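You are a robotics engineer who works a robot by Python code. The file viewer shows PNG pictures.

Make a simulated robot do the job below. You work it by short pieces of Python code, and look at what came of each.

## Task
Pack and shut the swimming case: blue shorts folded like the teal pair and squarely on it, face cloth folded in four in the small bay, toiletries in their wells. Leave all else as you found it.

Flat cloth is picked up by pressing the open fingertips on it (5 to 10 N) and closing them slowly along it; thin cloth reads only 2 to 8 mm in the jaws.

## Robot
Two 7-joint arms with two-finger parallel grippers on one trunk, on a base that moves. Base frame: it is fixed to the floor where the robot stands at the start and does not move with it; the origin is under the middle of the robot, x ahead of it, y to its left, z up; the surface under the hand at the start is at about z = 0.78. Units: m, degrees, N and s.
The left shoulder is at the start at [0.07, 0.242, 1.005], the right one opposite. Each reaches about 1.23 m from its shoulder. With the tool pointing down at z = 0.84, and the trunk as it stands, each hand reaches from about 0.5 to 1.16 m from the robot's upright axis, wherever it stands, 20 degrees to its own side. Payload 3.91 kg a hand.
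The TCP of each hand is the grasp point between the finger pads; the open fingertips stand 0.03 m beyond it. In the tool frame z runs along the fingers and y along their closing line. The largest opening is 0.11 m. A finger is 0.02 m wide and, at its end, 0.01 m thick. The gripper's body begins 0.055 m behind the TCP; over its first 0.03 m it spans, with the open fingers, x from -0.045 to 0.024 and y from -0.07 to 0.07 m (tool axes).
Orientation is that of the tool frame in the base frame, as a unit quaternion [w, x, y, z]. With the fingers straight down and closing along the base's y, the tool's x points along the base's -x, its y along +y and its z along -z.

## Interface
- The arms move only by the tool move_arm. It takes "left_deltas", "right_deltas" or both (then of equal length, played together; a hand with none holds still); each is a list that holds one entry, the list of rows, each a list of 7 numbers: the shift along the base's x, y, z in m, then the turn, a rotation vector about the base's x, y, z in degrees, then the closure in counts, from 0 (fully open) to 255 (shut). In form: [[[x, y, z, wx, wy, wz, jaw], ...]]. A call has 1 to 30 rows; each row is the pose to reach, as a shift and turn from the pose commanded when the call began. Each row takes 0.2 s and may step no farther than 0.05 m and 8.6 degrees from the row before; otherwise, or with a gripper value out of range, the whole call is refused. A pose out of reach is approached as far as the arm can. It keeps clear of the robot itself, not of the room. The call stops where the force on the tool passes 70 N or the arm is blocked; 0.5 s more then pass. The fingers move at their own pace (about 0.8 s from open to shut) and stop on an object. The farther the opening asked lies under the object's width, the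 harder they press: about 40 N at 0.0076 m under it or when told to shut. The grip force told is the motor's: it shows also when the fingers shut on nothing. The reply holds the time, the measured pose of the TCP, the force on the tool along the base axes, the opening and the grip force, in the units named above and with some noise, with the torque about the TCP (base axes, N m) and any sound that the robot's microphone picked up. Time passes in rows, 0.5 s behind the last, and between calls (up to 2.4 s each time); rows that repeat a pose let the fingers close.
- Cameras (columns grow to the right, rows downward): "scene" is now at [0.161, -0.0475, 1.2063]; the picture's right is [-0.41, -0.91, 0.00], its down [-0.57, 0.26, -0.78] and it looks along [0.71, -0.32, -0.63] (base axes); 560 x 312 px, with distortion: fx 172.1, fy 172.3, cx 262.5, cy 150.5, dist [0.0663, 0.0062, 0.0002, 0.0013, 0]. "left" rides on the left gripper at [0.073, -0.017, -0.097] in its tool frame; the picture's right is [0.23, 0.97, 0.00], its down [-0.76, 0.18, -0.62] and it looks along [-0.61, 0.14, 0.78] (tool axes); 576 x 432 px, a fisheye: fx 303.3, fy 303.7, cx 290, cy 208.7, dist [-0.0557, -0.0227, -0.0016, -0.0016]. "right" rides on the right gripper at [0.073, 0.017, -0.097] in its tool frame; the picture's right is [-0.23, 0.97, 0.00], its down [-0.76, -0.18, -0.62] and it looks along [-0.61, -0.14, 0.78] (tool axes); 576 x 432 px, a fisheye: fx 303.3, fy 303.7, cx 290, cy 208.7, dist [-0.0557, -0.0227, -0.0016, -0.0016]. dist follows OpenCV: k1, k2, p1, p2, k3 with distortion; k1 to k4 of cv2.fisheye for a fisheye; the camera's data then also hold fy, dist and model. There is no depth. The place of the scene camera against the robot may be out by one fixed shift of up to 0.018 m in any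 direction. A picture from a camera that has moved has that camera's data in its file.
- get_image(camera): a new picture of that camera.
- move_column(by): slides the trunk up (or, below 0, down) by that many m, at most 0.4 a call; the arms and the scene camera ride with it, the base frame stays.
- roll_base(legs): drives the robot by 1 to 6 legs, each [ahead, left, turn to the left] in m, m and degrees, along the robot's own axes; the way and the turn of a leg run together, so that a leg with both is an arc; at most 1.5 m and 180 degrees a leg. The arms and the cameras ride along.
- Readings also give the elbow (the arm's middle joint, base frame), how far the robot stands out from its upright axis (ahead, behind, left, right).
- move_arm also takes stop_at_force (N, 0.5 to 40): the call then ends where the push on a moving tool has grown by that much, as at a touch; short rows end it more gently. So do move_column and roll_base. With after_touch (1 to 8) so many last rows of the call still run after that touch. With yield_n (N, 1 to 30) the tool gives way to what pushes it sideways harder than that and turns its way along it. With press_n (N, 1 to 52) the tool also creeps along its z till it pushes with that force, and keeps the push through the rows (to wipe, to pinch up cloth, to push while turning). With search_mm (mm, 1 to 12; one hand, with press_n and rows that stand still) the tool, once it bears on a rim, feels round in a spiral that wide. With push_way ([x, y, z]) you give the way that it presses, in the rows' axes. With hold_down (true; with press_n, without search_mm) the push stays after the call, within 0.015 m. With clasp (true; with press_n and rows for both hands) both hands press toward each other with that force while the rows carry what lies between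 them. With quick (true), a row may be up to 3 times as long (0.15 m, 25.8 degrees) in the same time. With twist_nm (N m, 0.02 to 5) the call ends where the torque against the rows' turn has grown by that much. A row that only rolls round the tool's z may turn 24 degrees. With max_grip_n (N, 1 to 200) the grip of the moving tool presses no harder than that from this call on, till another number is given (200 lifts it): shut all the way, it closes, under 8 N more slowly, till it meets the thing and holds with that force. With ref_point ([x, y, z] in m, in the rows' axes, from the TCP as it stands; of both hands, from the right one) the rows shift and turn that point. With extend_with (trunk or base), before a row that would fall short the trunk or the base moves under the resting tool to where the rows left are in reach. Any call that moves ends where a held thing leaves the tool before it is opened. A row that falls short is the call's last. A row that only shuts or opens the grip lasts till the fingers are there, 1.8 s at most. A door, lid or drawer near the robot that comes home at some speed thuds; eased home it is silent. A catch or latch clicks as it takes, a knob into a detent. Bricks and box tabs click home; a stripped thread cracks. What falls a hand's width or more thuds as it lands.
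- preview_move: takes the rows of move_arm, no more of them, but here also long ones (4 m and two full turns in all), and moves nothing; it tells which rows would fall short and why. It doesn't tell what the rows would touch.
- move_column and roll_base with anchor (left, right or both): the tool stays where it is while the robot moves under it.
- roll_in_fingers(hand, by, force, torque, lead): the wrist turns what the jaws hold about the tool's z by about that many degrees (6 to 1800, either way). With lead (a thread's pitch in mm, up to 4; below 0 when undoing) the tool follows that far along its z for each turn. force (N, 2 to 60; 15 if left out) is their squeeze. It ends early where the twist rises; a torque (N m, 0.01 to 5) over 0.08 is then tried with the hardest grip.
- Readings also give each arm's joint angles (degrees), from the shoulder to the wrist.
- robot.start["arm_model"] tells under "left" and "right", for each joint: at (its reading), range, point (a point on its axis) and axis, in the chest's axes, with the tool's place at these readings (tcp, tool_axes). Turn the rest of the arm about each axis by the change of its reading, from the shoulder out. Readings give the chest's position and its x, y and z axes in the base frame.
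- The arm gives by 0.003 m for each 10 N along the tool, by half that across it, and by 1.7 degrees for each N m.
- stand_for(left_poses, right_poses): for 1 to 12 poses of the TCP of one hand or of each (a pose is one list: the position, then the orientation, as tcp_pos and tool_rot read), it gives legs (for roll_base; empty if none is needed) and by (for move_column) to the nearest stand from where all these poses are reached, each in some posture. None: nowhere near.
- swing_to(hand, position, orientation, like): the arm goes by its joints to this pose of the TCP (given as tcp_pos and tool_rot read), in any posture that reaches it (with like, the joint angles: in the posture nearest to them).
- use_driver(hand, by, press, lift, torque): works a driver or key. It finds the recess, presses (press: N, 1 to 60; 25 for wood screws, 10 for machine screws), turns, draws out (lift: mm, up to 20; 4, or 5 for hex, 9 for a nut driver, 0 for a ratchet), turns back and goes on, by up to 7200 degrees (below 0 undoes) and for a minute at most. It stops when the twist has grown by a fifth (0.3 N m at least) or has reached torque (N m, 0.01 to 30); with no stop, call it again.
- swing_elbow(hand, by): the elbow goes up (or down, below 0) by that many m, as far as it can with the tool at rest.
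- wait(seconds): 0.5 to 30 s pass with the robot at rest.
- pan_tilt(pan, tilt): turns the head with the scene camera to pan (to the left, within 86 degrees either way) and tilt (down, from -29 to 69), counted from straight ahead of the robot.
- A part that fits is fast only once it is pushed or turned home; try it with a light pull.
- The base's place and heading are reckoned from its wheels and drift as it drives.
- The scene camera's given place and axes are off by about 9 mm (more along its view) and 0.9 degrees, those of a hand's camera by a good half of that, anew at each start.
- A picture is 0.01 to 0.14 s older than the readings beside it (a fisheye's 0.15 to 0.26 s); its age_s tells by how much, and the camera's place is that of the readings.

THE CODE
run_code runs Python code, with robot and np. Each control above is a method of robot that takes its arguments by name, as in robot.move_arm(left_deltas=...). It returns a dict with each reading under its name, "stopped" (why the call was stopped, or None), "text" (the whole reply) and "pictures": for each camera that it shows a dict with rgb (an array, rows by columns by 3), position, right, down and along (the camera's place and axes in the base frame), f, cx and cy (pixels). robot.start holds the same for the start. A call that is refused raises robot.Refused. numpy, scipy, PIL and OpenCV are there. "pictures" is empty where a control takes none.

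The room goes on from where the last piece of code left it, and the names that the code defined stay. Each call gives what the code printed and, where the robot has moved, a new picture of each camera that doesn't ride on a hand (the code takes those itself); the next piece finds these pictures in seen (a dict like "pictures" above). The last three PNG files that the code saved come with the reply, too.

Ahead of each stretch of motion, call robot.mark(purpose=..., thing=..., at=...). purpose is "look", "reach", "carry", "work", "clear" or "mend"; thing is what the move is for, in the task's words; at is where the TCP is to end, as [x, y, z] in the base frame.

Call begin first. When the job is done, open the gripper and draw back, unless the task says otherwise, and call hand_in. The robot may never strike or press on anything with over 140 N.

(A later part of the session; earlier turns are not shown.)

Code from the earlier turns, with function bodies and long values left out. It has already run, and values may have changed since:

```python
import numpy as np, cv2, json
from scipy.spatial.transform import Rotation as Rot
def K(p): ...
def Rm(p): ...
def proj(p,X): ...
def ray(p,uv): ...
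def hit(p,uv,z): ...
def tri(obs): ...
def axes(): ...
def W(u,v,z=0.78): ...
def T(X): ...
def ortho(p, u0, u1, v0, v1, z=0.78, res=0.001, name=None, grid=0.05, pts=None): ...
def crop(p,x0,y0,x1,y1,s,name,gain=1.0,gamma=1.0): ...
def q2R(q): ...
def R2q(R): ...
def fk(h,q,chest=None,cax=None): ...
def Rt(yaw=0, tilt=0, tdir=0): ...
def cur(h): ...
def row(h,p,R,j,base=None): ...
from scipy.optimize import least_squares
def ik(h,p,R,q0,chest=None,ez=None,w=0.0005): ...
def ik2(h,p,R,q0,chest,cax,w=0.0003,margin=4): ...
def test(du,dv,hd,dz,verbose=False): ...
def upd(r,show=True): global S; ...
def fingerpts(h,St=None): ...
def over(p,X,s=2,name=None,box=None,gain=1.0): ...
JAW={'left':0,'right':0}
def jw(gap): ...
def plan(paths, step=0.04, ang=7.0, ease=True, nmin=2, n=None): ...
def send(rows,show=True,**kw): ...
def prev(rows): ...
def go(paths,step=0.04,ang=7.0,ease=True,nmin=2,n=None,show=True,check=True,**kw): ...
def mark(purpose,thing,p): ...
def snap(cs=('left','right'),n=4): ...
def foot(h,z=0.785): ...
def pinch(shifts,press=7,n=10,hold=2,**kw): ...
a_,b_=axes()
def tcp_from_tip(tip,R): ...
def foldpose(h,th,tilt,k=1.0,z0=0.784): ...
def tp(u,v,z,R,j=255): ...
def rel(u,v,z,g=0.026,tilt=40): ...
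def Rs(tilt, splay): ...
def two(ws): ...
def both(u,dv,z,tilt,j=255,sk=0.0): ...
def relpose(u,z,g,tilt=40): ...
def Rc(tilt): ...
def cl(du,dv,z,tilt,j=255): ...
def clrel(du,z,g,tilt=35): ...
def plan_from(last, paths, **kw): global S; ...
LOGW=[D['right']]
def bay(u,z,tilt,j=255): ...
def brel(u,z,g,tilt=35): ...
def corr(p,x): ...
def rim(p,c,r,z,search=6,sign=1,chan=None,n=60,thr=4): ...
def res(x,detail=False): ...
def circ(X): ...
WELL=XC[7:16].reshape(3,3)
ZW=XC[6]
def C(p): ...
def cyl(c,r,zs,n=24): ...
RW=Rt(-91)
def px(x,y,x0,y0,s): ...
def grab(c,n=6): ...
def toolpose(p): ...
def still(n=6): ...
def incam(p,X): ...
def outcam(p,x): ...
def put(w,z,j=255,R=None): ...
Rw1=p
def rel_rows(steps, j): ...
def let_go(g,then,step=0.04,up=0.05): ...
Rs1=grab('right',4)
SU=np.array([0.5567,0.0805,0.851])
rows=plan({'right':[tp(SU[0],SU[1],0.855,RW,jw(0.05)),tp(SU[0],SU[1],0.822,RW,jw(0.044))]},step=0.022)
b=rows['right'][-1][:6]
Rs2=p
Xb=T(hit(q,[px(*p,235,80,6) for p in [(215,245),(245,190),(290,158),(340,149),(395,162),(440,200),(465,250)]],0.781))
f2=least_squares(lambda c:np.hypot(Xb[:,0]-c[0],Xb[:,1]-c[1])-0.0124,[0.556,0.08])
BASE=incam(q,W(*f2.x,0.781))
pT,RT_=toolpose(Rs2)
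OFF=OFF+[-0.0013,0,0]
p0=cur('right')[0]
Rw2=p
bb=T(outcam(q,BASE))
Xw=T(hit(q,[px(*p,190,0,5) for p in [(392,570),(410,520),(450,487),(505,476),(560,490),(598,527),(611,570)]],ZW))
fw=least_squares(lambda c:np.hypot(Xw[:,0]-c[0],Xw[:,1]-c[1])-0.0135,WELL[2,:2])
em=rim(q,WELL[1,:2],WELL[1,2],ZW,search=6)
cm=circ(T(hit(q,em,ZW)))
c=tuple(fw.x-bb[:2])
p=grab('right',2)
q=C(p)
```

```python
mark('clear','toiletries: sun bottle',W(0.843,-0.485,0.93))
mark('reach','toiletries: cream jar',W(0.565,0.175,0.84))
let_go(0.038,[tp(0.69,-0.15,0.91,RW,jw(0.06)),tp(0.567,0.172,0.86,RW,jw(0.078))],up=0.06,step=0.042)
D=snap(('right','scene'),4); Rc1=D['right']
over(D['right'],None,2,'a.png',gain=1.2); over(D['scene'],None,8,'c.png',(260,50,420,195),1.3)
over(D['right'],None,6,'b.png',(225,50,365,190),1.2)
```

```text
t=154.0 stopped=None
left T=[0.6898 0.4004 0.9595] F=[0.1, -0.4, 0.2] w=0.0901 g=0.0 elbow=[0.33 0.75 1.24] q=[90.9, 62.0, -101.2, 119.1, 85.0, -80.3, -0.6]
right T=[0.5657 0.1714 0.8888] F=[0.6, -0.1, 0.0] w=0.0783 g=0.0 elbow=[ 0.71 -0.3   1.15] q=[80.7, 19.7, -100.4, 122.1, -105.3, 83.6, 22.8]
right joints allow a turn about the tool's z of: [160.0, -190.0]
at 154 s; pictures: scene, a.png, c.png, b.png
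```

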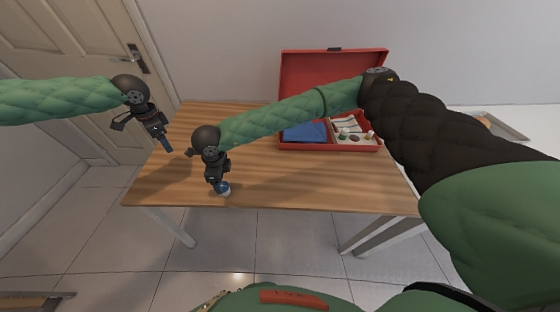

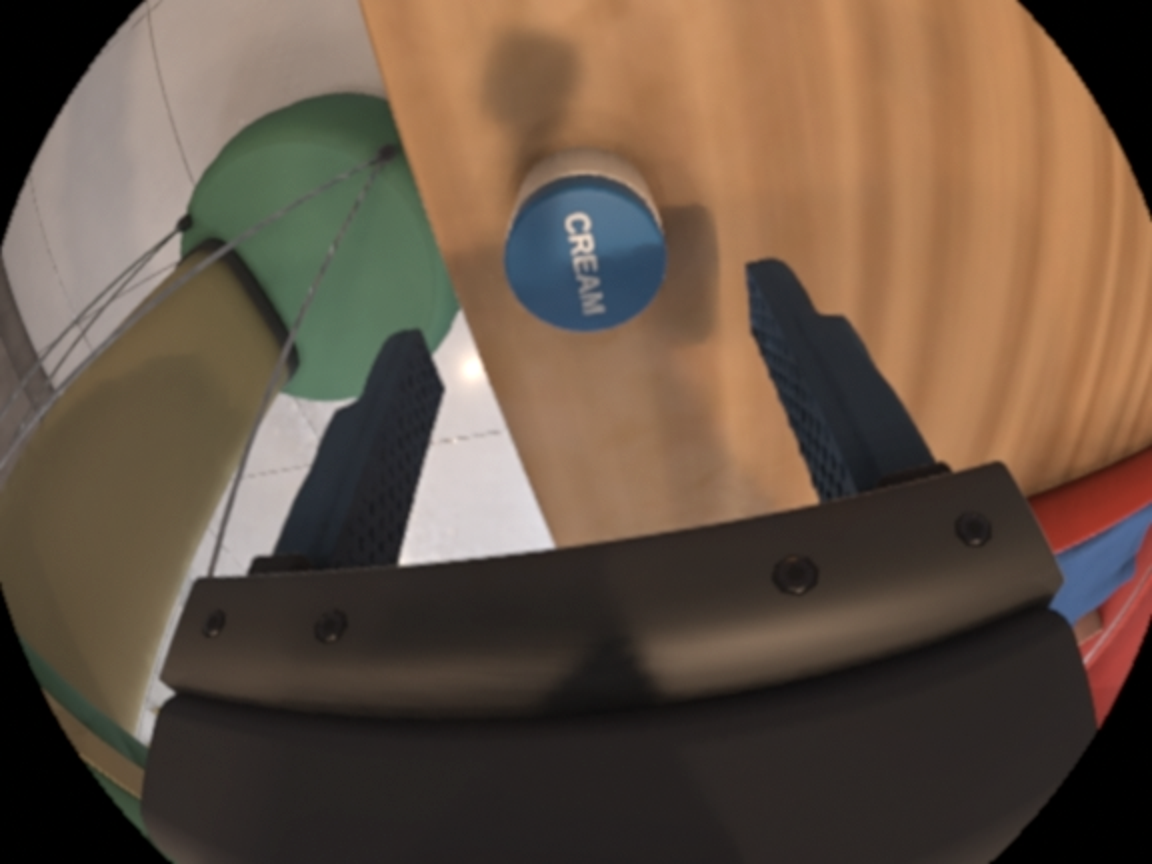

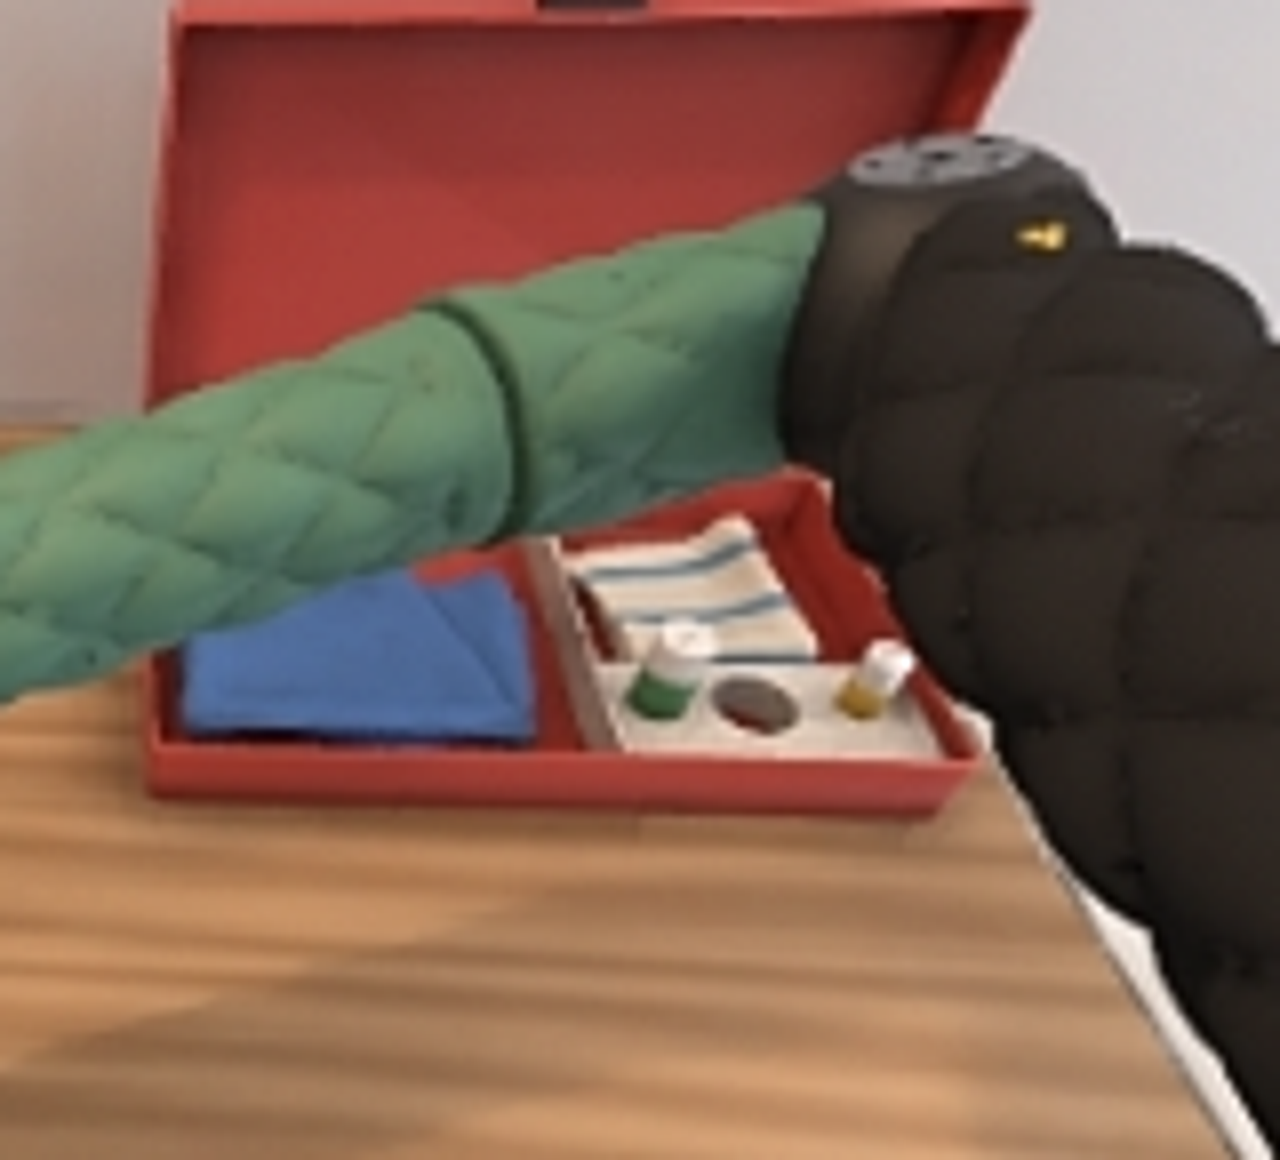

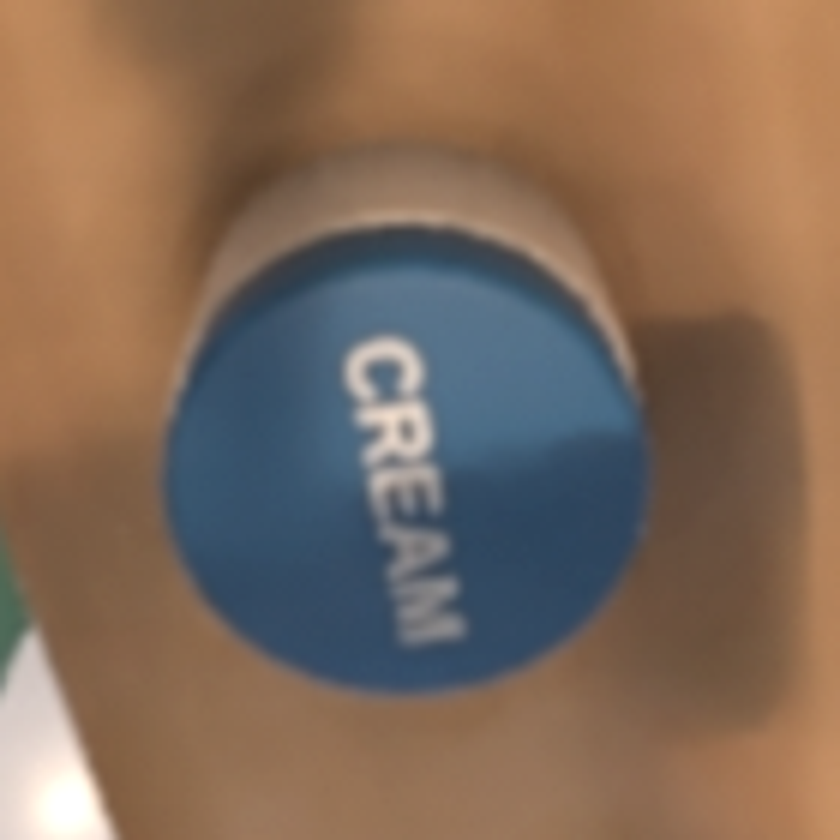

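```python
q=C(Rc1)
Xb=T(hit(q,[px(*p,225,50,6) for p in [(215,255),(260,195),(330,153),(400,142),(470,150),(540,190),(590,255)]],0.781))
fb=least_squares(lambda c:np.hypot(Xb[:,0]-c[0],Xb[:,1]-c[1])-0.0238,[0.565,0.175]);print(fb.x,fb.fun)
for z in (0.818,0.822,0.826,0.83):
    Xt=T(hit(q,[px(*p,225,50,6) for p in [(163,480),(190,585),(280,665),(405,697),(530,665),(620,580),(651,480)]],z)); print(z,circ(Xt))
print(T(hit(C(Rs1),[(225+295/6-.5,93/6-.5)],0.823)))
```

```text
[0.5671 0.1727] [ 0.0001 -0.     -0.     -0.0002  0.0001 -0.      0.    ]
0.818 [0.5665 0.1686 0.0245]
0.822 [0.5669 0.1703 0.024 ]
0.826 [0.5673 0.172  0.0234]
0.83 [0.5677 0.1738 0.0228]
[[0.5611 0.149  0.823 ]]
at 154 s; pictures: none, as the robot has not moved
```

```python
CR=np.array([0.5665,0.175,0.829])
rows=plan({'right':[tp(CR[0],CR[1],0.835,RW,jw(0.072)),tp(CR[0],CR[1],0.8115,RW,jw(0.066))]},step=0.02)
b=rows['right'][-1][:6]; rows['right']+=[rows['right'][-1]]+[b+[255]]*5
r=send(rows,max_grip_n=22)
p=grab('right',4); Rc2=p; q=C(p)
over(q,cyl((0.5672,0.1727),0.0238,[0.781,0.827]),6,'a.png',(220,80,370,240),1.3)
```

```text
t=156.9 stopped=None
left T=[0.6898 0.4005 0.9594] F=[-0.4, 0.0, -0.1] w=0.0901 g=0.0 elbow=[0.33 0.75 1.24] q=[90.9, 62.0, -101.2, 119.1, 85.0, -80.3, -0.6]
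right T=[0.5664 0.1753 0.8431] F=[0.0, 0.0, -0.5] w=0.0466 g=19.3 elbow=[ 0.7  -0.3   1.13] q=[77.6, 19.3, -102.7, 120.0, -109.7, 81.4, 22.6]
right joints allow a turn about the tool's z of: [170.0, -200.0]
at 157 s; pictures: scene, a.png
```

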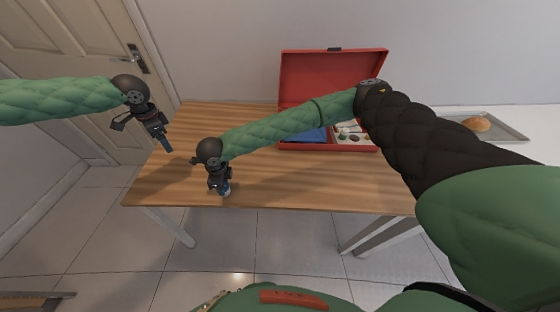

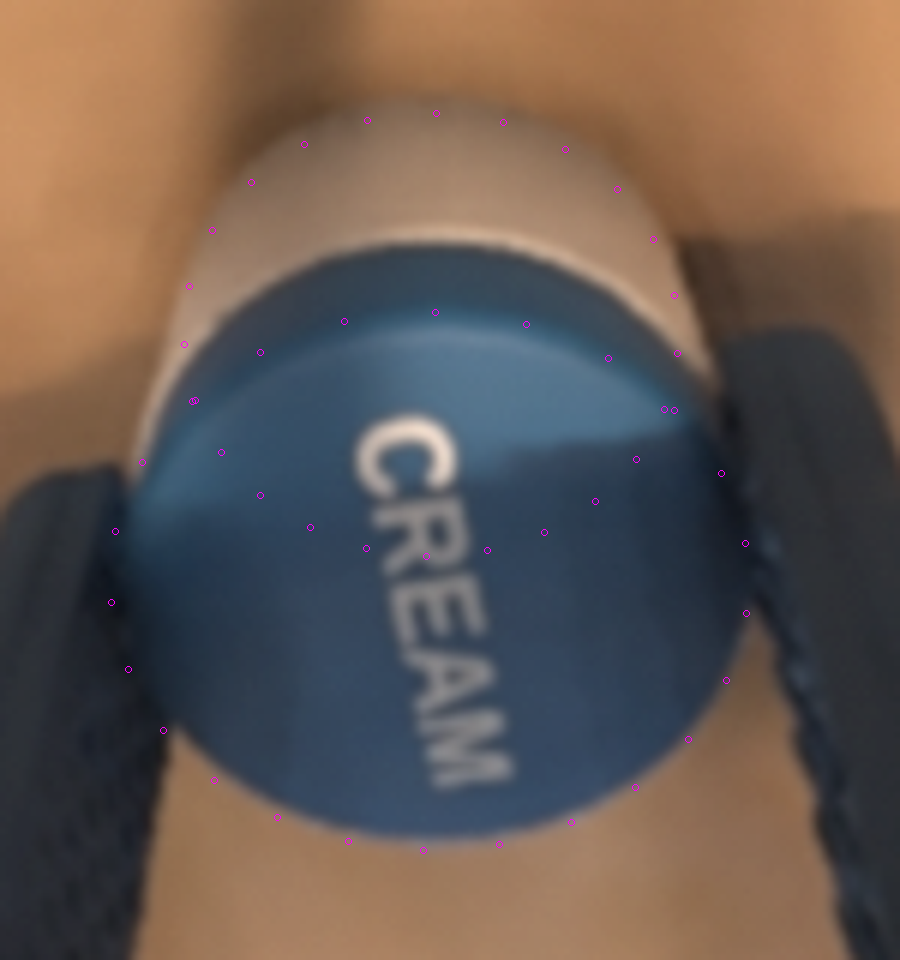

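```python
Xb=T(hit(q,[px(*p,220,80,6) for p in [(215,215),(270,150),(350,105),(435,94),(520,108),(600,152),(655,220)]],0.781))
f2=least_squares(lambda c:np.hypot(Xb[:,0]-c[0],Xb[:,1]-c[1])-0.0238,[0.566,0.175]);print(f2.x,f2.fun)
BASE=incam(q,W(*f2.x,0.781))
pT,RT_=toolpose(Rc2); OFF=RT_.inv().apply(W(*f2.x,0.781)-pT); print('base in tool',OFF, T(pT))
OFF=OFF+[-0.0013,0,0]
mark('carry','toiletries: cream jar',put(1,0.786)[0])
p0=cur('right')[0]
go({'right':[(p0+[0,0,0.045]+a_*0.004,RW,255),(W(0.655,-0.14,0.94),RW,255),(W(0.80,-0.412,0.945),RW,255),put(1,0.86),put(1,0.824)]},step=0.042)
r=upd(robot.wait(seconds=0.5),False)
p=grab('right',4); Rw3=p; q=C(p)
bb=T(outcam(q,BASE)); print('base',bb,'well',WELL[1])
over(q,cyl(WELL[1],WELL[1,2],[ZW],36),6,'a.png',(220,60,370,240),1.2)
```

```text
[0.5679 0.1744] [-0.0002 -0.0001  0.0002  0.      0.      0.     -0.0002]
base in tool [ 0.0013 -0.0005  0.0633] [0.5681 0.1727 0.8443]
t=162.8 stopped=None
left T=[0.6905 0.3994 0.9598] F=[-0.3, 0.4, -0.9] w=0.0901 g=0.1 elbow=[0.33 0.75 1.24] q=[91.0, 62.1, -101.1, 119.0, 85.3, -80.4, -1.0]
right T=[ 0.8609 -0.4229  0.8874] F=[-0.1, 0.8, -0.8] w=0.0466 g=19.0 elbow=[ 0.46 -0.7   1.22] q=[85.1, 71.3, -100.9, 101.4, -95.1, 74.9, -50.1]
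right joints allow a turn about the tool's z of: [220.0, -120.0]
base [ 0.8617 -0.4225  0.8236] well [ 0.858  -0.4236  0.0249]
at 163 s; pictures: scene, a.png
```

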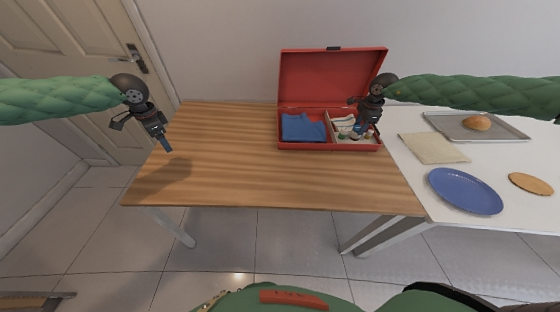

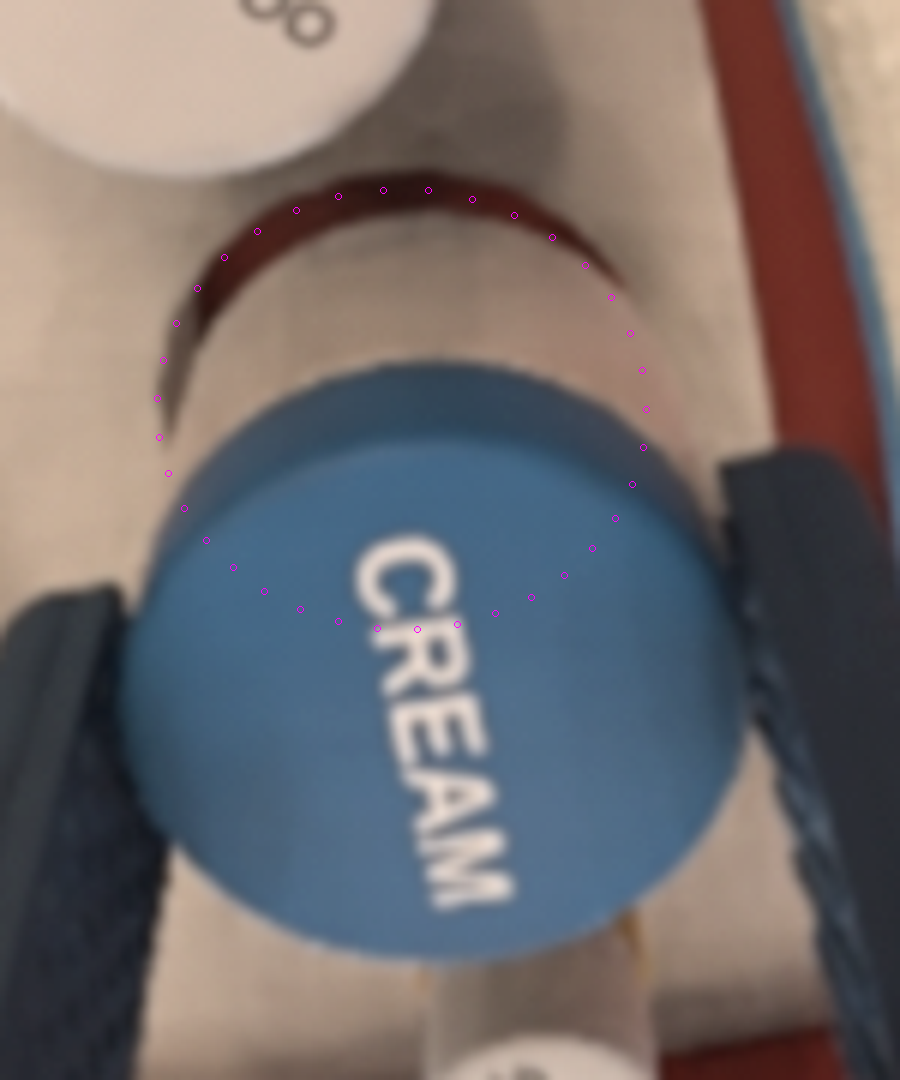

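```python
Xw=T(hit(q,[px(*p,220,60,6) for p in [(158,400),(172,320),(215,250),(300,194),(415,171),(510,193),(580,240),(622,285)]],ZW))
fw=least_squares(lambda c:np.hypot(Xw[:,0]-c[0],Xw[:,1]-c[1])-0.0252,WELL[1,:2]);print(fw.x,fw.fun)
c=tuple(fw.x-bb[:2]); print(c); assert np.hypot(*c)<0.005
r=send({'right':rel_rows([(*c,-0.003),(*c,-0.012),(*c,-0.022),(*c,-0.032),(*c,-0.037),(*c,-0.042)],255)},stop_at_force=5)
p=grab('right',2); q=C(p); print('base',T(outcam(q,BASE)))
over(q,cyl(WELL[1],WELL[1,2],[ZW],36),5,'a.png',(200,40,400,260),1.2)
```

```text
[ 0.8587 -0.4223] [-0.0001 -0.      0.0001 -0.0001  0.0001  0.     -0.0002  0.0001]
(np.float64(-0.0029349941608833863), np.float64(0.0002777727692445664))
t=165.9 stopped=stopped in row 6 (right hand): the force on the tool changed by as much as was asked; the commanded pose now lies on the row's line, as far along as the tool got
left T=[0.6904 0.3993 0.9597] F=[0.1, 0.5, 0.0] w=0.0901 g=0.1 elbow=[0.33 0.75 1.24] q=[90.7, 62.1, -101.3, 118.9, 84.9, -80.1, -1.0]
right T=[ 0.8573 -0.4234  0.8473] F=[0.2, -0.6, 0.2] w=0.0466 g=18.8 elbow=[ 0.46 -0.69  1.21] q=[82.1, 70.3, -102.0, 100.2, -96.7, 71.3, -49.7]
right joints allow a turn about the tool's z of: [220.0, -120.0]
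stopped in row 6 (right hand): the force on the tool changed by as much as was asked; the commanded pose now lies on the row's line, as far along as the tool got
base [ 0.8582 -0.4234  0.7853]
at 166 s; pictures: scene, a.png
```

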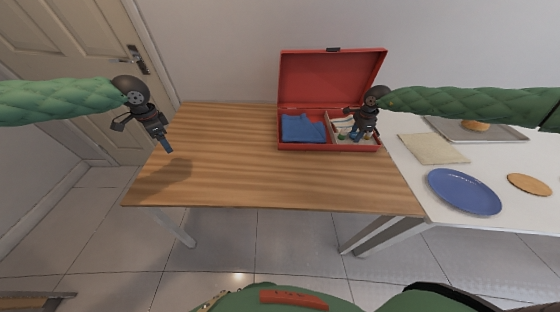

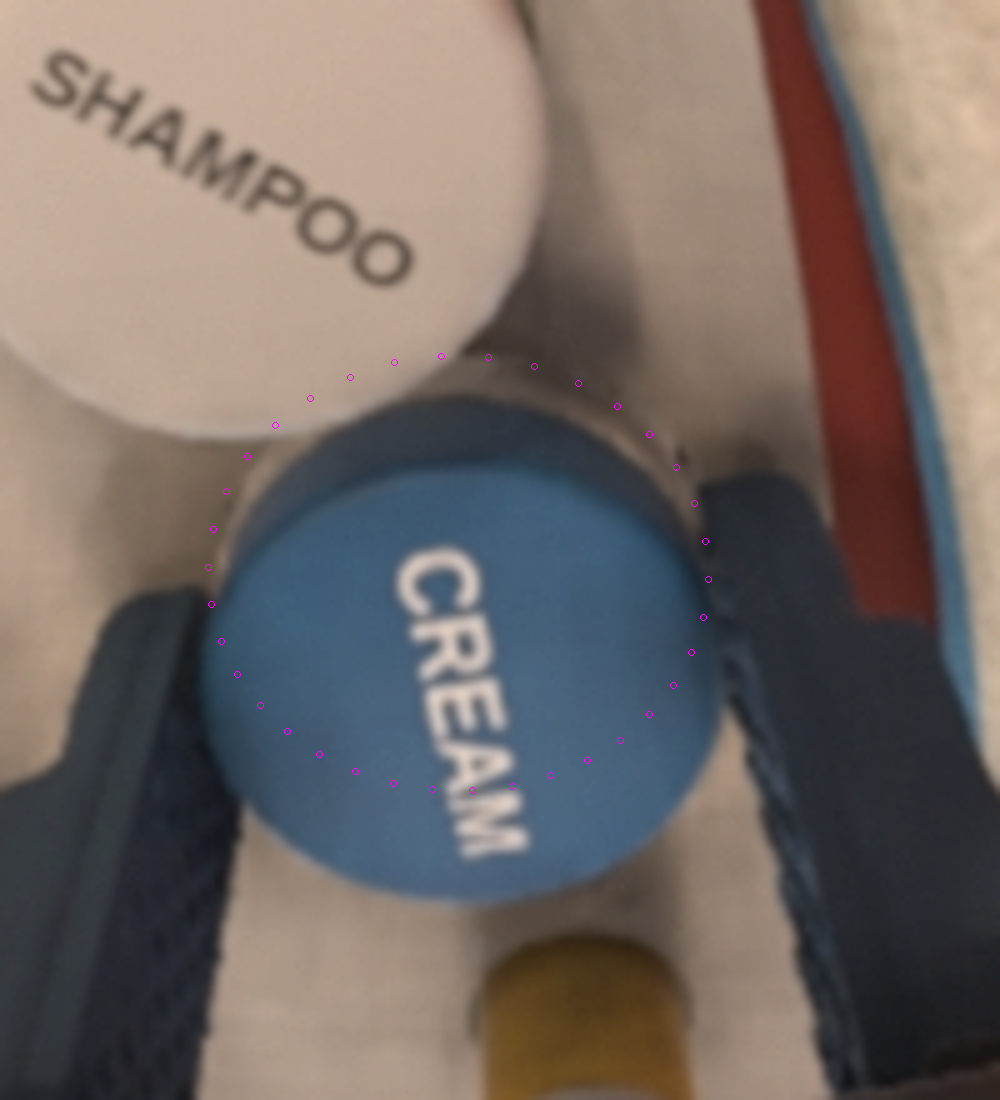

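```python
mark('clear','toiletries: cream jar',W(0.85,-0.423,0.925))
p0,R0_=cur('right'); j=jw(0.059)
r1=[[0,0,0,0,0,0,j]]*2+[[0,0,0.012,0,0,0,j],[0,0,0.04,0,0,0,j]]
r2=plan_from({'right':(p0+[0,0,0.04],R0_,j)},{'right':[(p0+[0,0,0.085],R0_,j),tp(0.93,-0.36,1.02,Rt(-91,8,0),jw(0.06))]},step=0.04)
rows={'right':r1+r2['right']}; t=prev(rows); assert 'every row is in reach' in t,t
send(rows)
D=snap(('right','scene'),4); Rl1=D['right']
over(D['right'],None,2,'a.png',gain=1.2); over(D['scene'],None,8,'c.png',(260,30,420,175),1.3)
ortho(C(D['right']),0.76,1.12,-0.58,-0.2,z=0.80,res=0.0005,name='b.png',grid=0.02)
```

```text
t=168.6 stopped=None
left T=[0.6903 0.3998 0.9593] F=[0.2, -0.4, 0.1] w=0.0901 g=0.1 elbow=[0.33 0.75 1.24] q=[90.5, 62.1, -101.4, 118.9, 84.6, -79.8, -0.9]
right T=[ 0.9249 -0.3594  1.0495] F=[-0.4, -1.0, 1.0] w=0.0593 g=0.1 elbow=[ 0.49 -0.67  1.26] q=[92.9, 66.2, -94.0, 100.8, -94.9, 82.4, -46.1]
right joints allow a turn about the tool's z of: [220.0, -120.0]
at 169 s; pictures: scene, a.png, c.png, b.png
```

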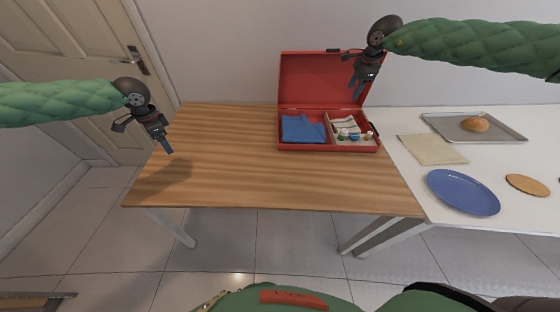

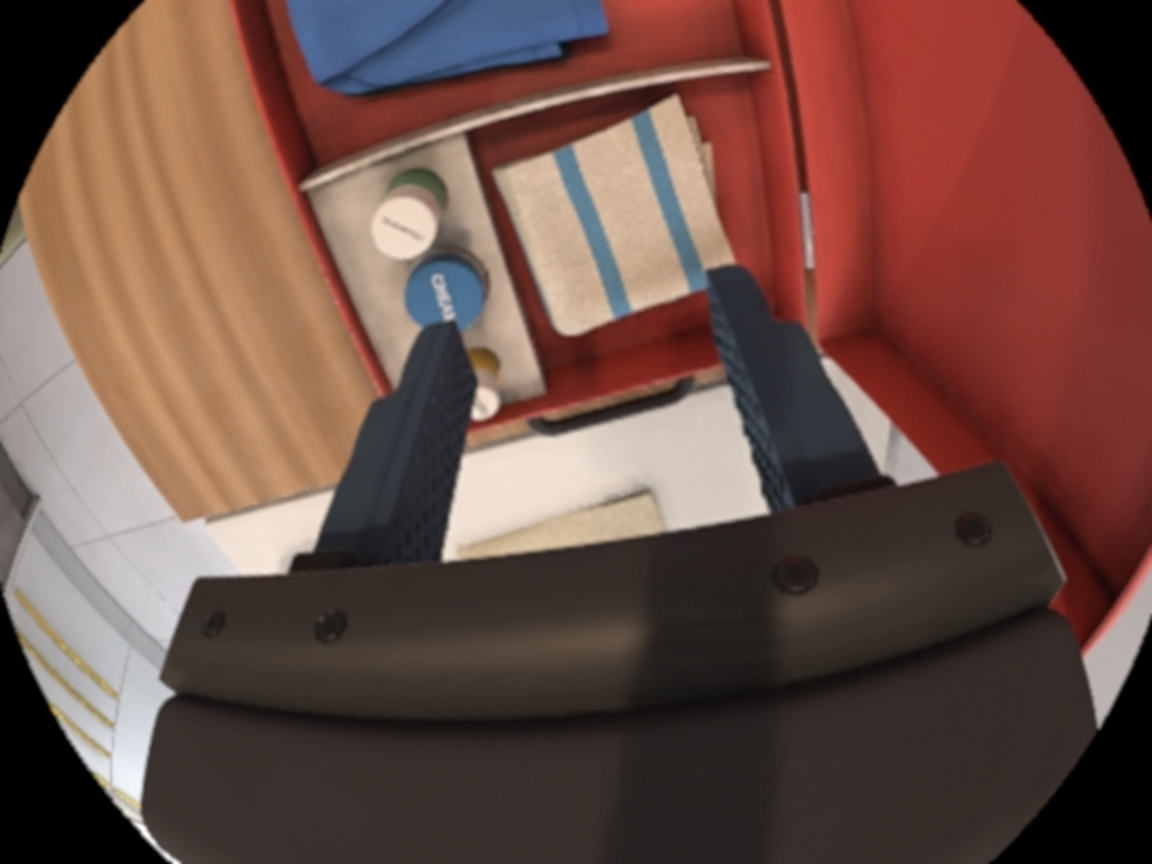

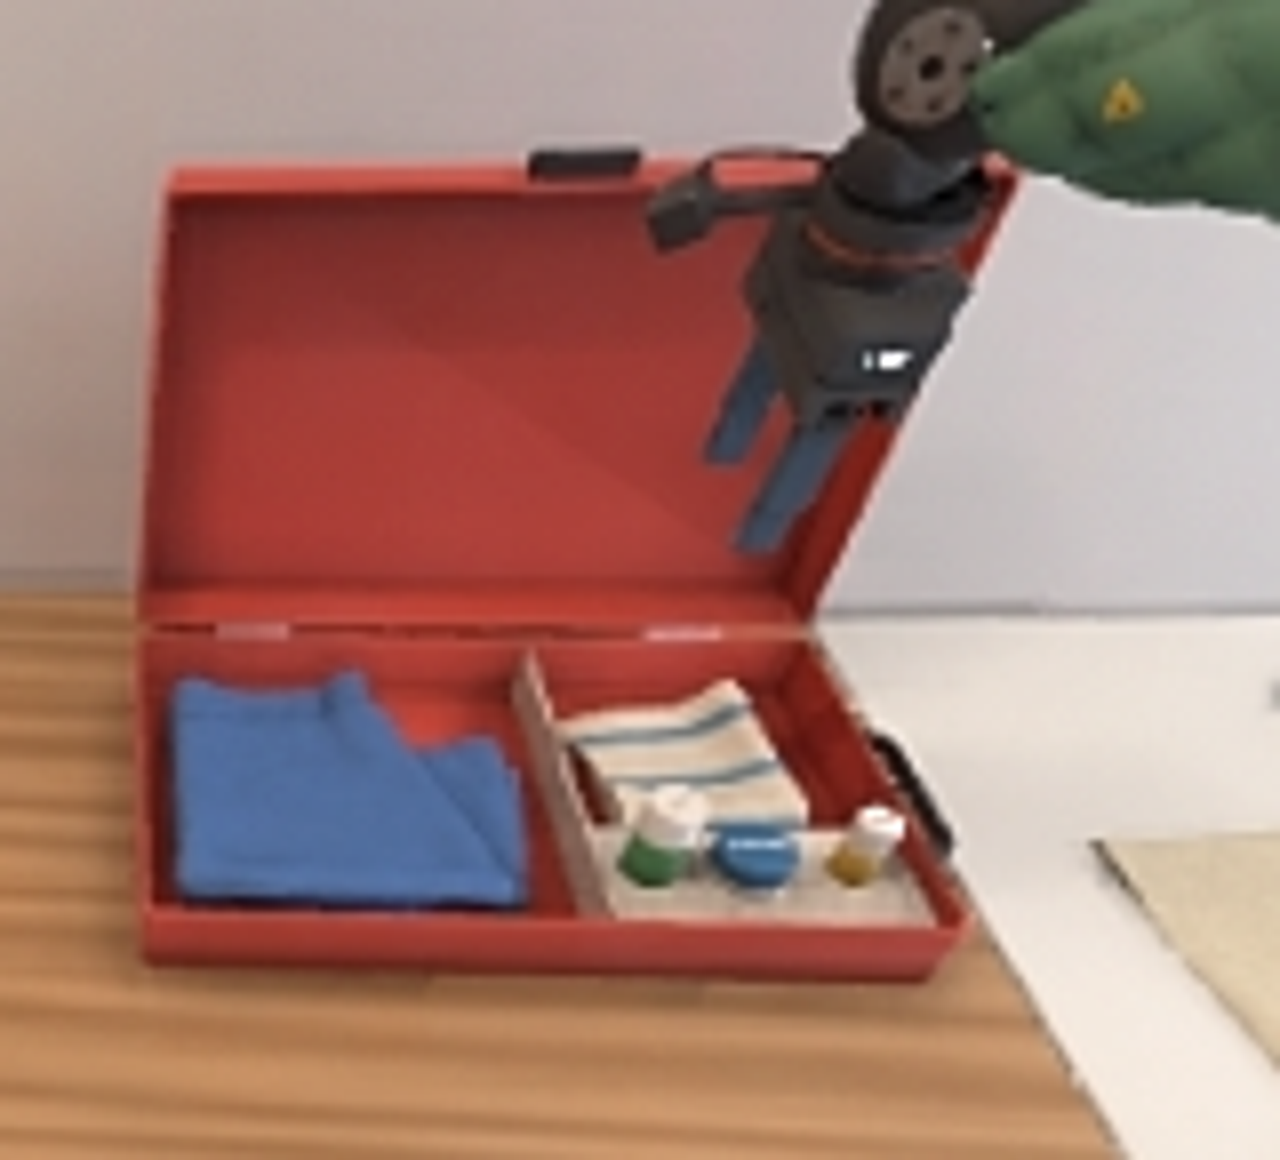

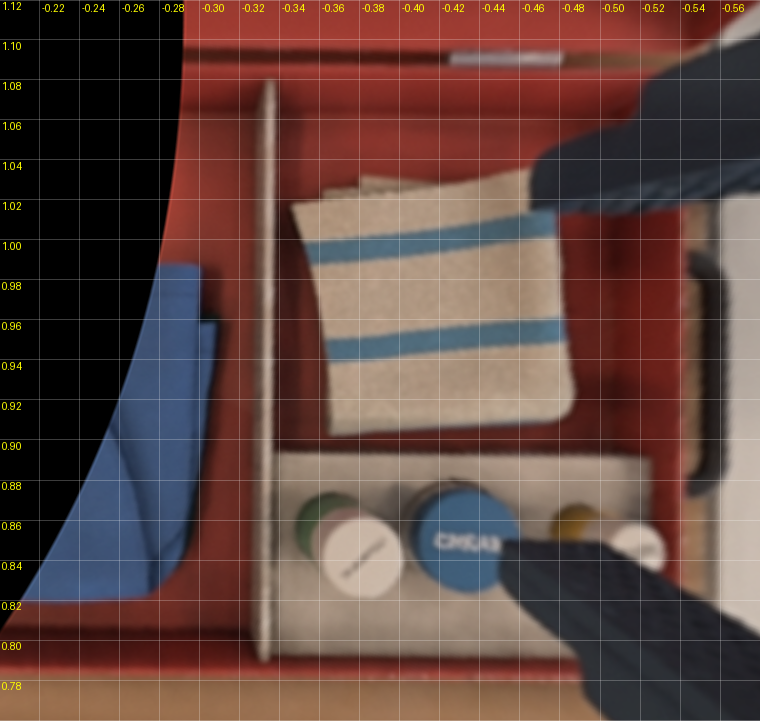

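```python
over(Rl1,None,8,'a.png',(235,35,385,180),1.2)
over(Rw2,None,4,'b.png',(330,0,576,200),1.2)
over(Rw1,None,4,'c.png',(330,0,576,260),1.2)
```

```text
at 169 s; pictures: a.png, b.png, c.png
```

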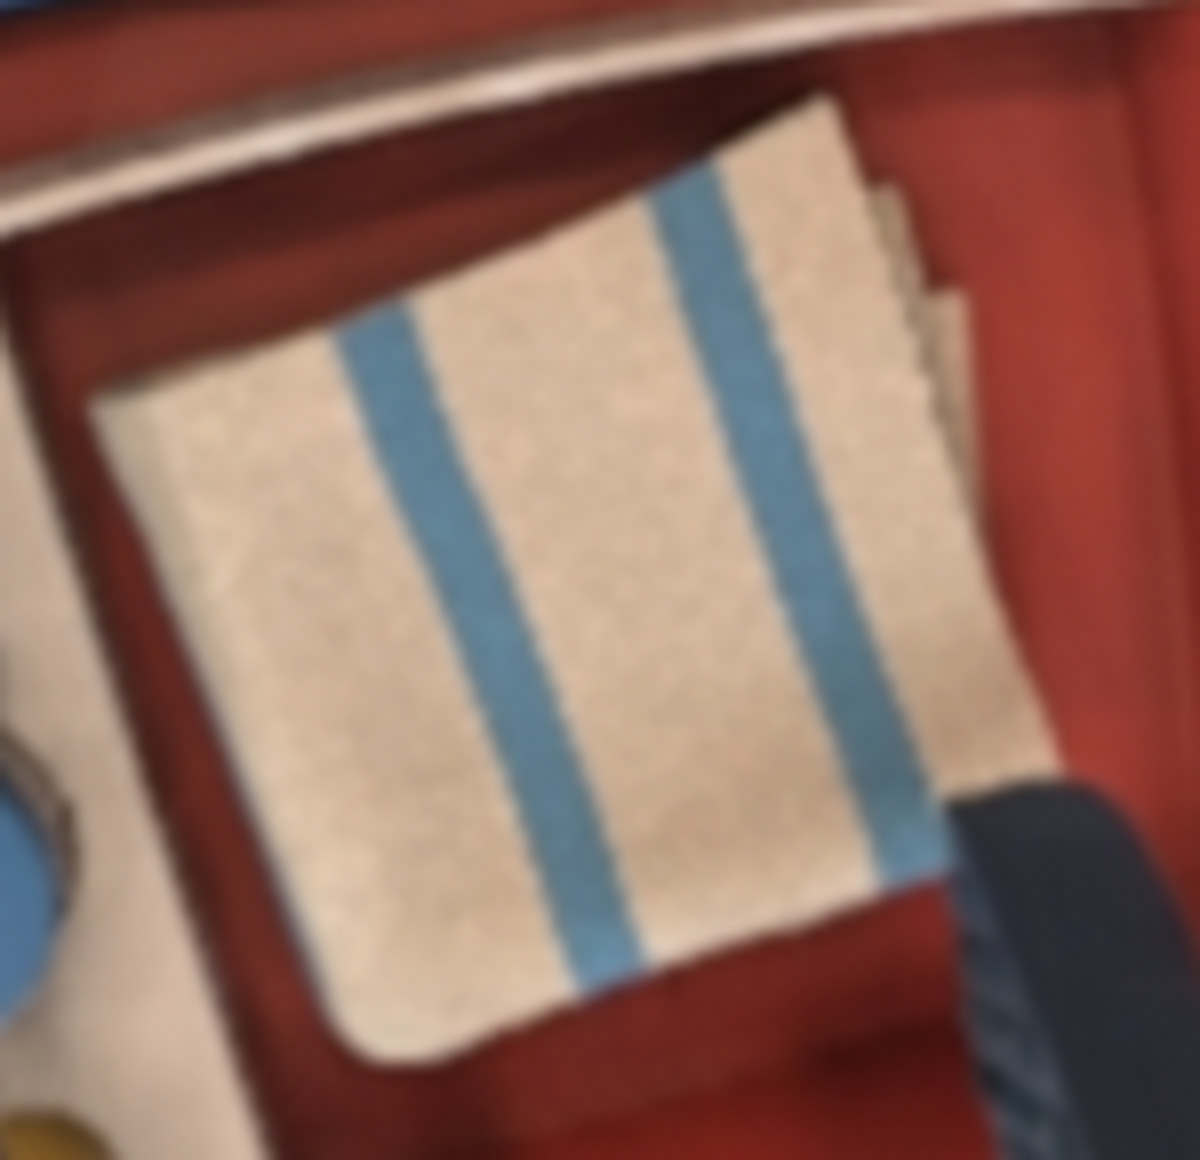

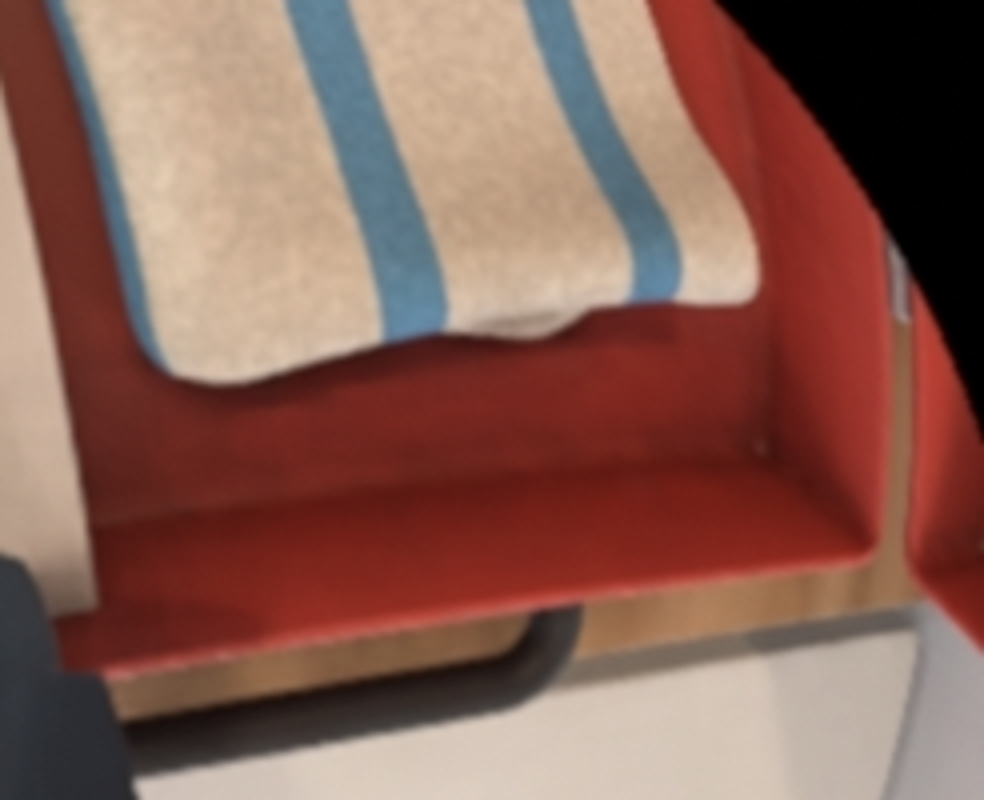

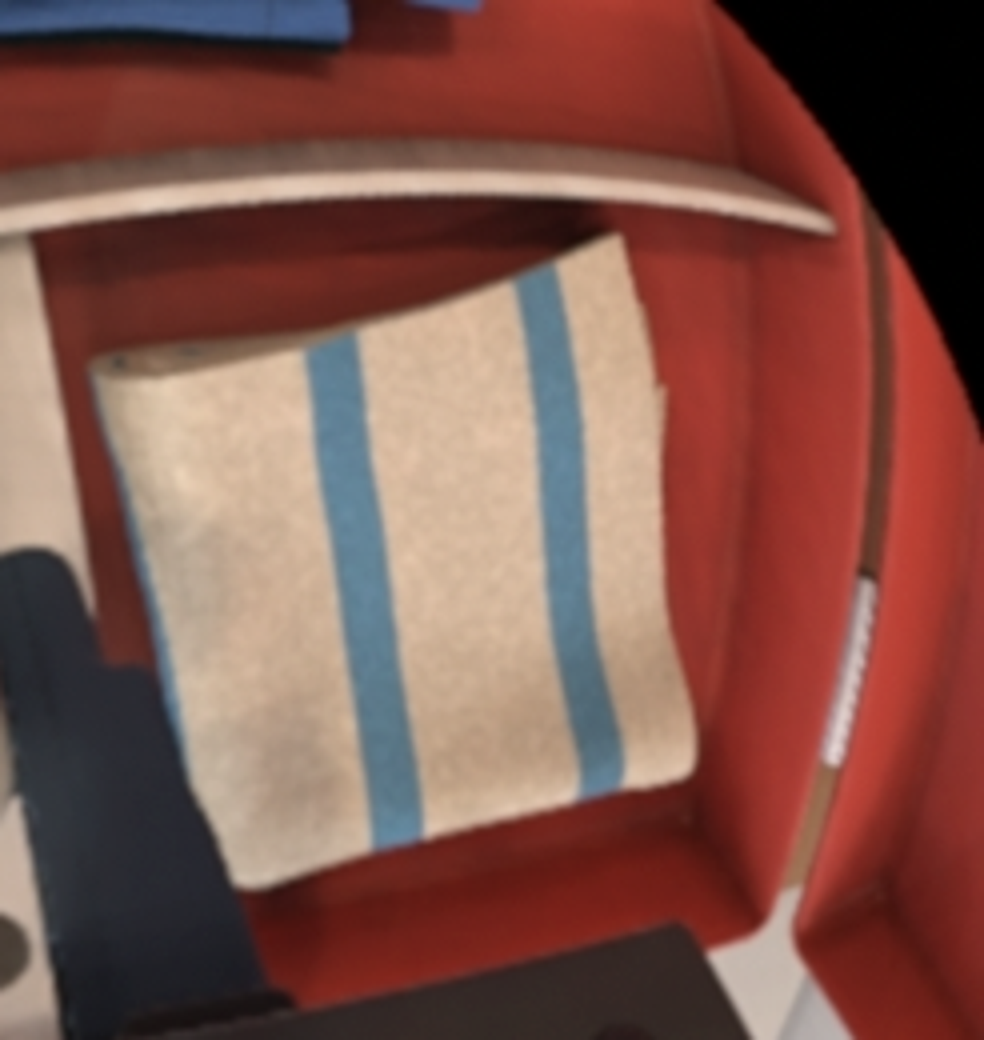

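```python
A1,A2,A3,A4=C(Rw1),C(Rw2),C(Rl1),C(LOGW[4])
f1=lambda x,y:px(x,y,330,0,4); f3=lambda x,y:px(x,y,235,35,8); f4=lambda x,y:px(x,y,0,0,2)
for k,o in {'far right':[(A1,f1(694,770)),(A2,f1(756,298)),(A4,f4(976,268))],
 'stripe2 right':[(A1,f1(603,797)),(A2,f1(657,302)),(A3,f3(915,880)),(A4,f4(933,277))],
 'stripe1 right':[(A1,f1(398,843)),(A2,f1(417,337)),(A3,f3(615,980)),(A4,f4(835,304))],
 'near right':[(A1,f1(252,888)),(A2,f1(205,383)),(A3,f3(385,1060))],
 'far left':[(A1,f1(621,234)),(A3,f3(828,95)),(A4,f4(912,18))],
 'stripe2 left':[(A1,f1(535,272)),(A3,f3(680,178)),(A4,f4(874,30))],
 'stripe1 left':[(A1,f1(333,341)),(A3,f3(370,318)),(A4,f4(782,52))],
 'third corner':[(A1,f1(665,386)),(A3,f3(965,290)),(A4,f4(942,88))],
 'second corner':[(A1,f1(645,303)),(A3,f3(895,186))]}.items():
    X,e=tri(o);print(k,T(X),e)
for z in(0.788,0.795): print('bulge',T(hit(A2,[f1(455,333),f1(535,338),f1(585,315)],z)))
```

```text
far right [ 1.0323 -0.4672  0.8202] [0.0005, 0.0004, 0.0004]
stripe2 right [ 1.0038 -0.4678  0.8207] [0.0005, 0.0014, 0.0014, 0.0007]
stripe1 right [ 0.9549 -0.4758  0.8129] [0.0009, 0.0013, 0.0013, 0.0005]
near right [ 0.9177 -0.4784  0.8142] [0.0016, 0.0016, 0.002]
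far left [ 1.0184 -0.3477  0.7969] [0.0015, 0.0017, 0.0006]
stripe2 left [ 0.9931 -0.3552  0.8005] [0.0014, 0.0014, 0.0006]
stripe1 left [ 0.9442 -0.3633  0.8094] [0.001, 0.0014, 0.0006]
third corner [ 1.035  -0.3842  0.7902] [0.0019, 0.0017, 0.0006]
second corner [ 1.0266 -0.3642  0.7928] [0.0012, 0.0012]
bulge [[ 0.9756 -0.4848  0.788 ]
 [ 0.9946 -0.4868  0.788 ]
 [ 1.0079 -0.4822  0.788 ]]
bulge [[ 0.9722 -0.4825  0.795 ]
 [ 0.9906 -0.4844  0.795 ]
 [ 1.0034 -0.48    0.795 ]]
at 169 s; pictures: none, as the robot has not moved
```

```python
mark('mend','face cloth',W(0.963,-0.424,0.825))
RQ=Rt(-87); G5=0.052
go({'right':[tp(0.948,-0.415,0.90,RQ,jw(G5)),tp(0.948,-0.424,0.822,RQ,jw(G5))]},step=0.04,max_grip_n=200)
D=snap(('right',),2)
ortho(C(D['right']),0.86,1.08,-0.54,-0.32,z=0.808,res=0.0003,name='a.png',grid=0.02,pts=foot('right'))
```

```text
t=170.5 stopped=None
left T=[0.6904 0.3995 0.9598] F=[0.5, 0.6, 0.4] w=0.0901 g=0.1 elbow=[0.33 0.75 1.24] q=[90.9, 62.2, -101.2, 119.0, 85.1, -80.3, -0.9]
right T=[ 0.9493 -0.424   0.8517] F=[-0.5, 1.2, 0.6] w=0.0525 g=0.1 elbow=[ 0.52 -0.65  1.2 ] q=[81.8, 63.0, -99.4, 87.0, -93.3, 72.2, -59.9]
right joints allow a turn about the tool's z of: [230.0, -110.0]
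at 170 s; pictures: scene, a.png
```

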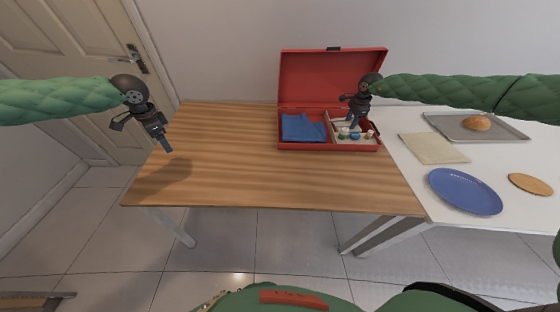

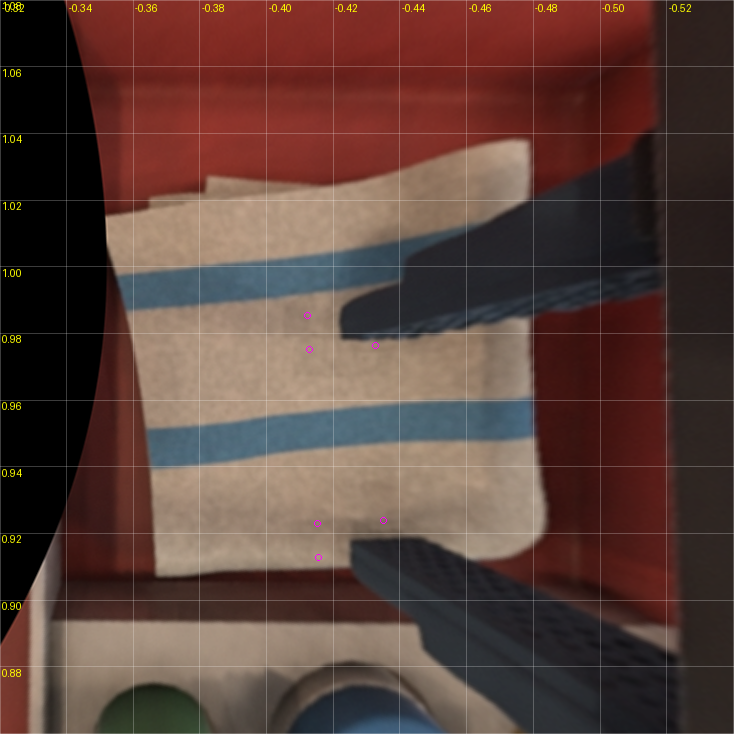

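```python
dq=Rot.from_euler('z',3,degrees=True).apply(a_)
base_=row('right',*tp(0.952,-0.424,0.799,RQ,JAW['right']))
half=row('right',*tp(0.952,-0.424,0.808,RQ,JAW['right']))
j0=JAW['right']; n=10; rows=[half]+[base_]*6
for k in range(1,n+1):
    g=G5*(1-k/n); sh=dq*min((G5-g)/2,0.0175)
    rows.append([float(x) for x in np.array(base_[:3])+sh]+base_[3:6]+[jw(g)])
rows.append(rows[-1])
r=send({'right':rows},press_n=8)
D=snap(('right','scene'),2)
over(D['right'],None,2,'a.png',gain=1.2); over(D['scene'],None,8,'c.png',(260,50,420,195),1.3)
```

```text
t=174.2 stopped=None
left T=[0.6906 0.3992 0.9597] F=[0.6, 0.3, -0.2] w=0.0901 g=0.0 elbow=[0.33 0.75 1.24] q=[90.9, 62.1, -101.2, 118.9, 85.1, -80.2, -1.0]
right T=[ 0.9679 -0.4226  0.8267] F=[-3.4, 1.5, 8.3] w=0.0118 g=40.0 elbow=[ 0.54 -0.63  1.18] q=[79.8, 60.0, -98.9, 81.9, -92.5, 71.5, -62.5]
right joints allow a turn about the tool's z of: [230.0, -100.0]
at 174 s; pictures: scene, a.png, c.png
```

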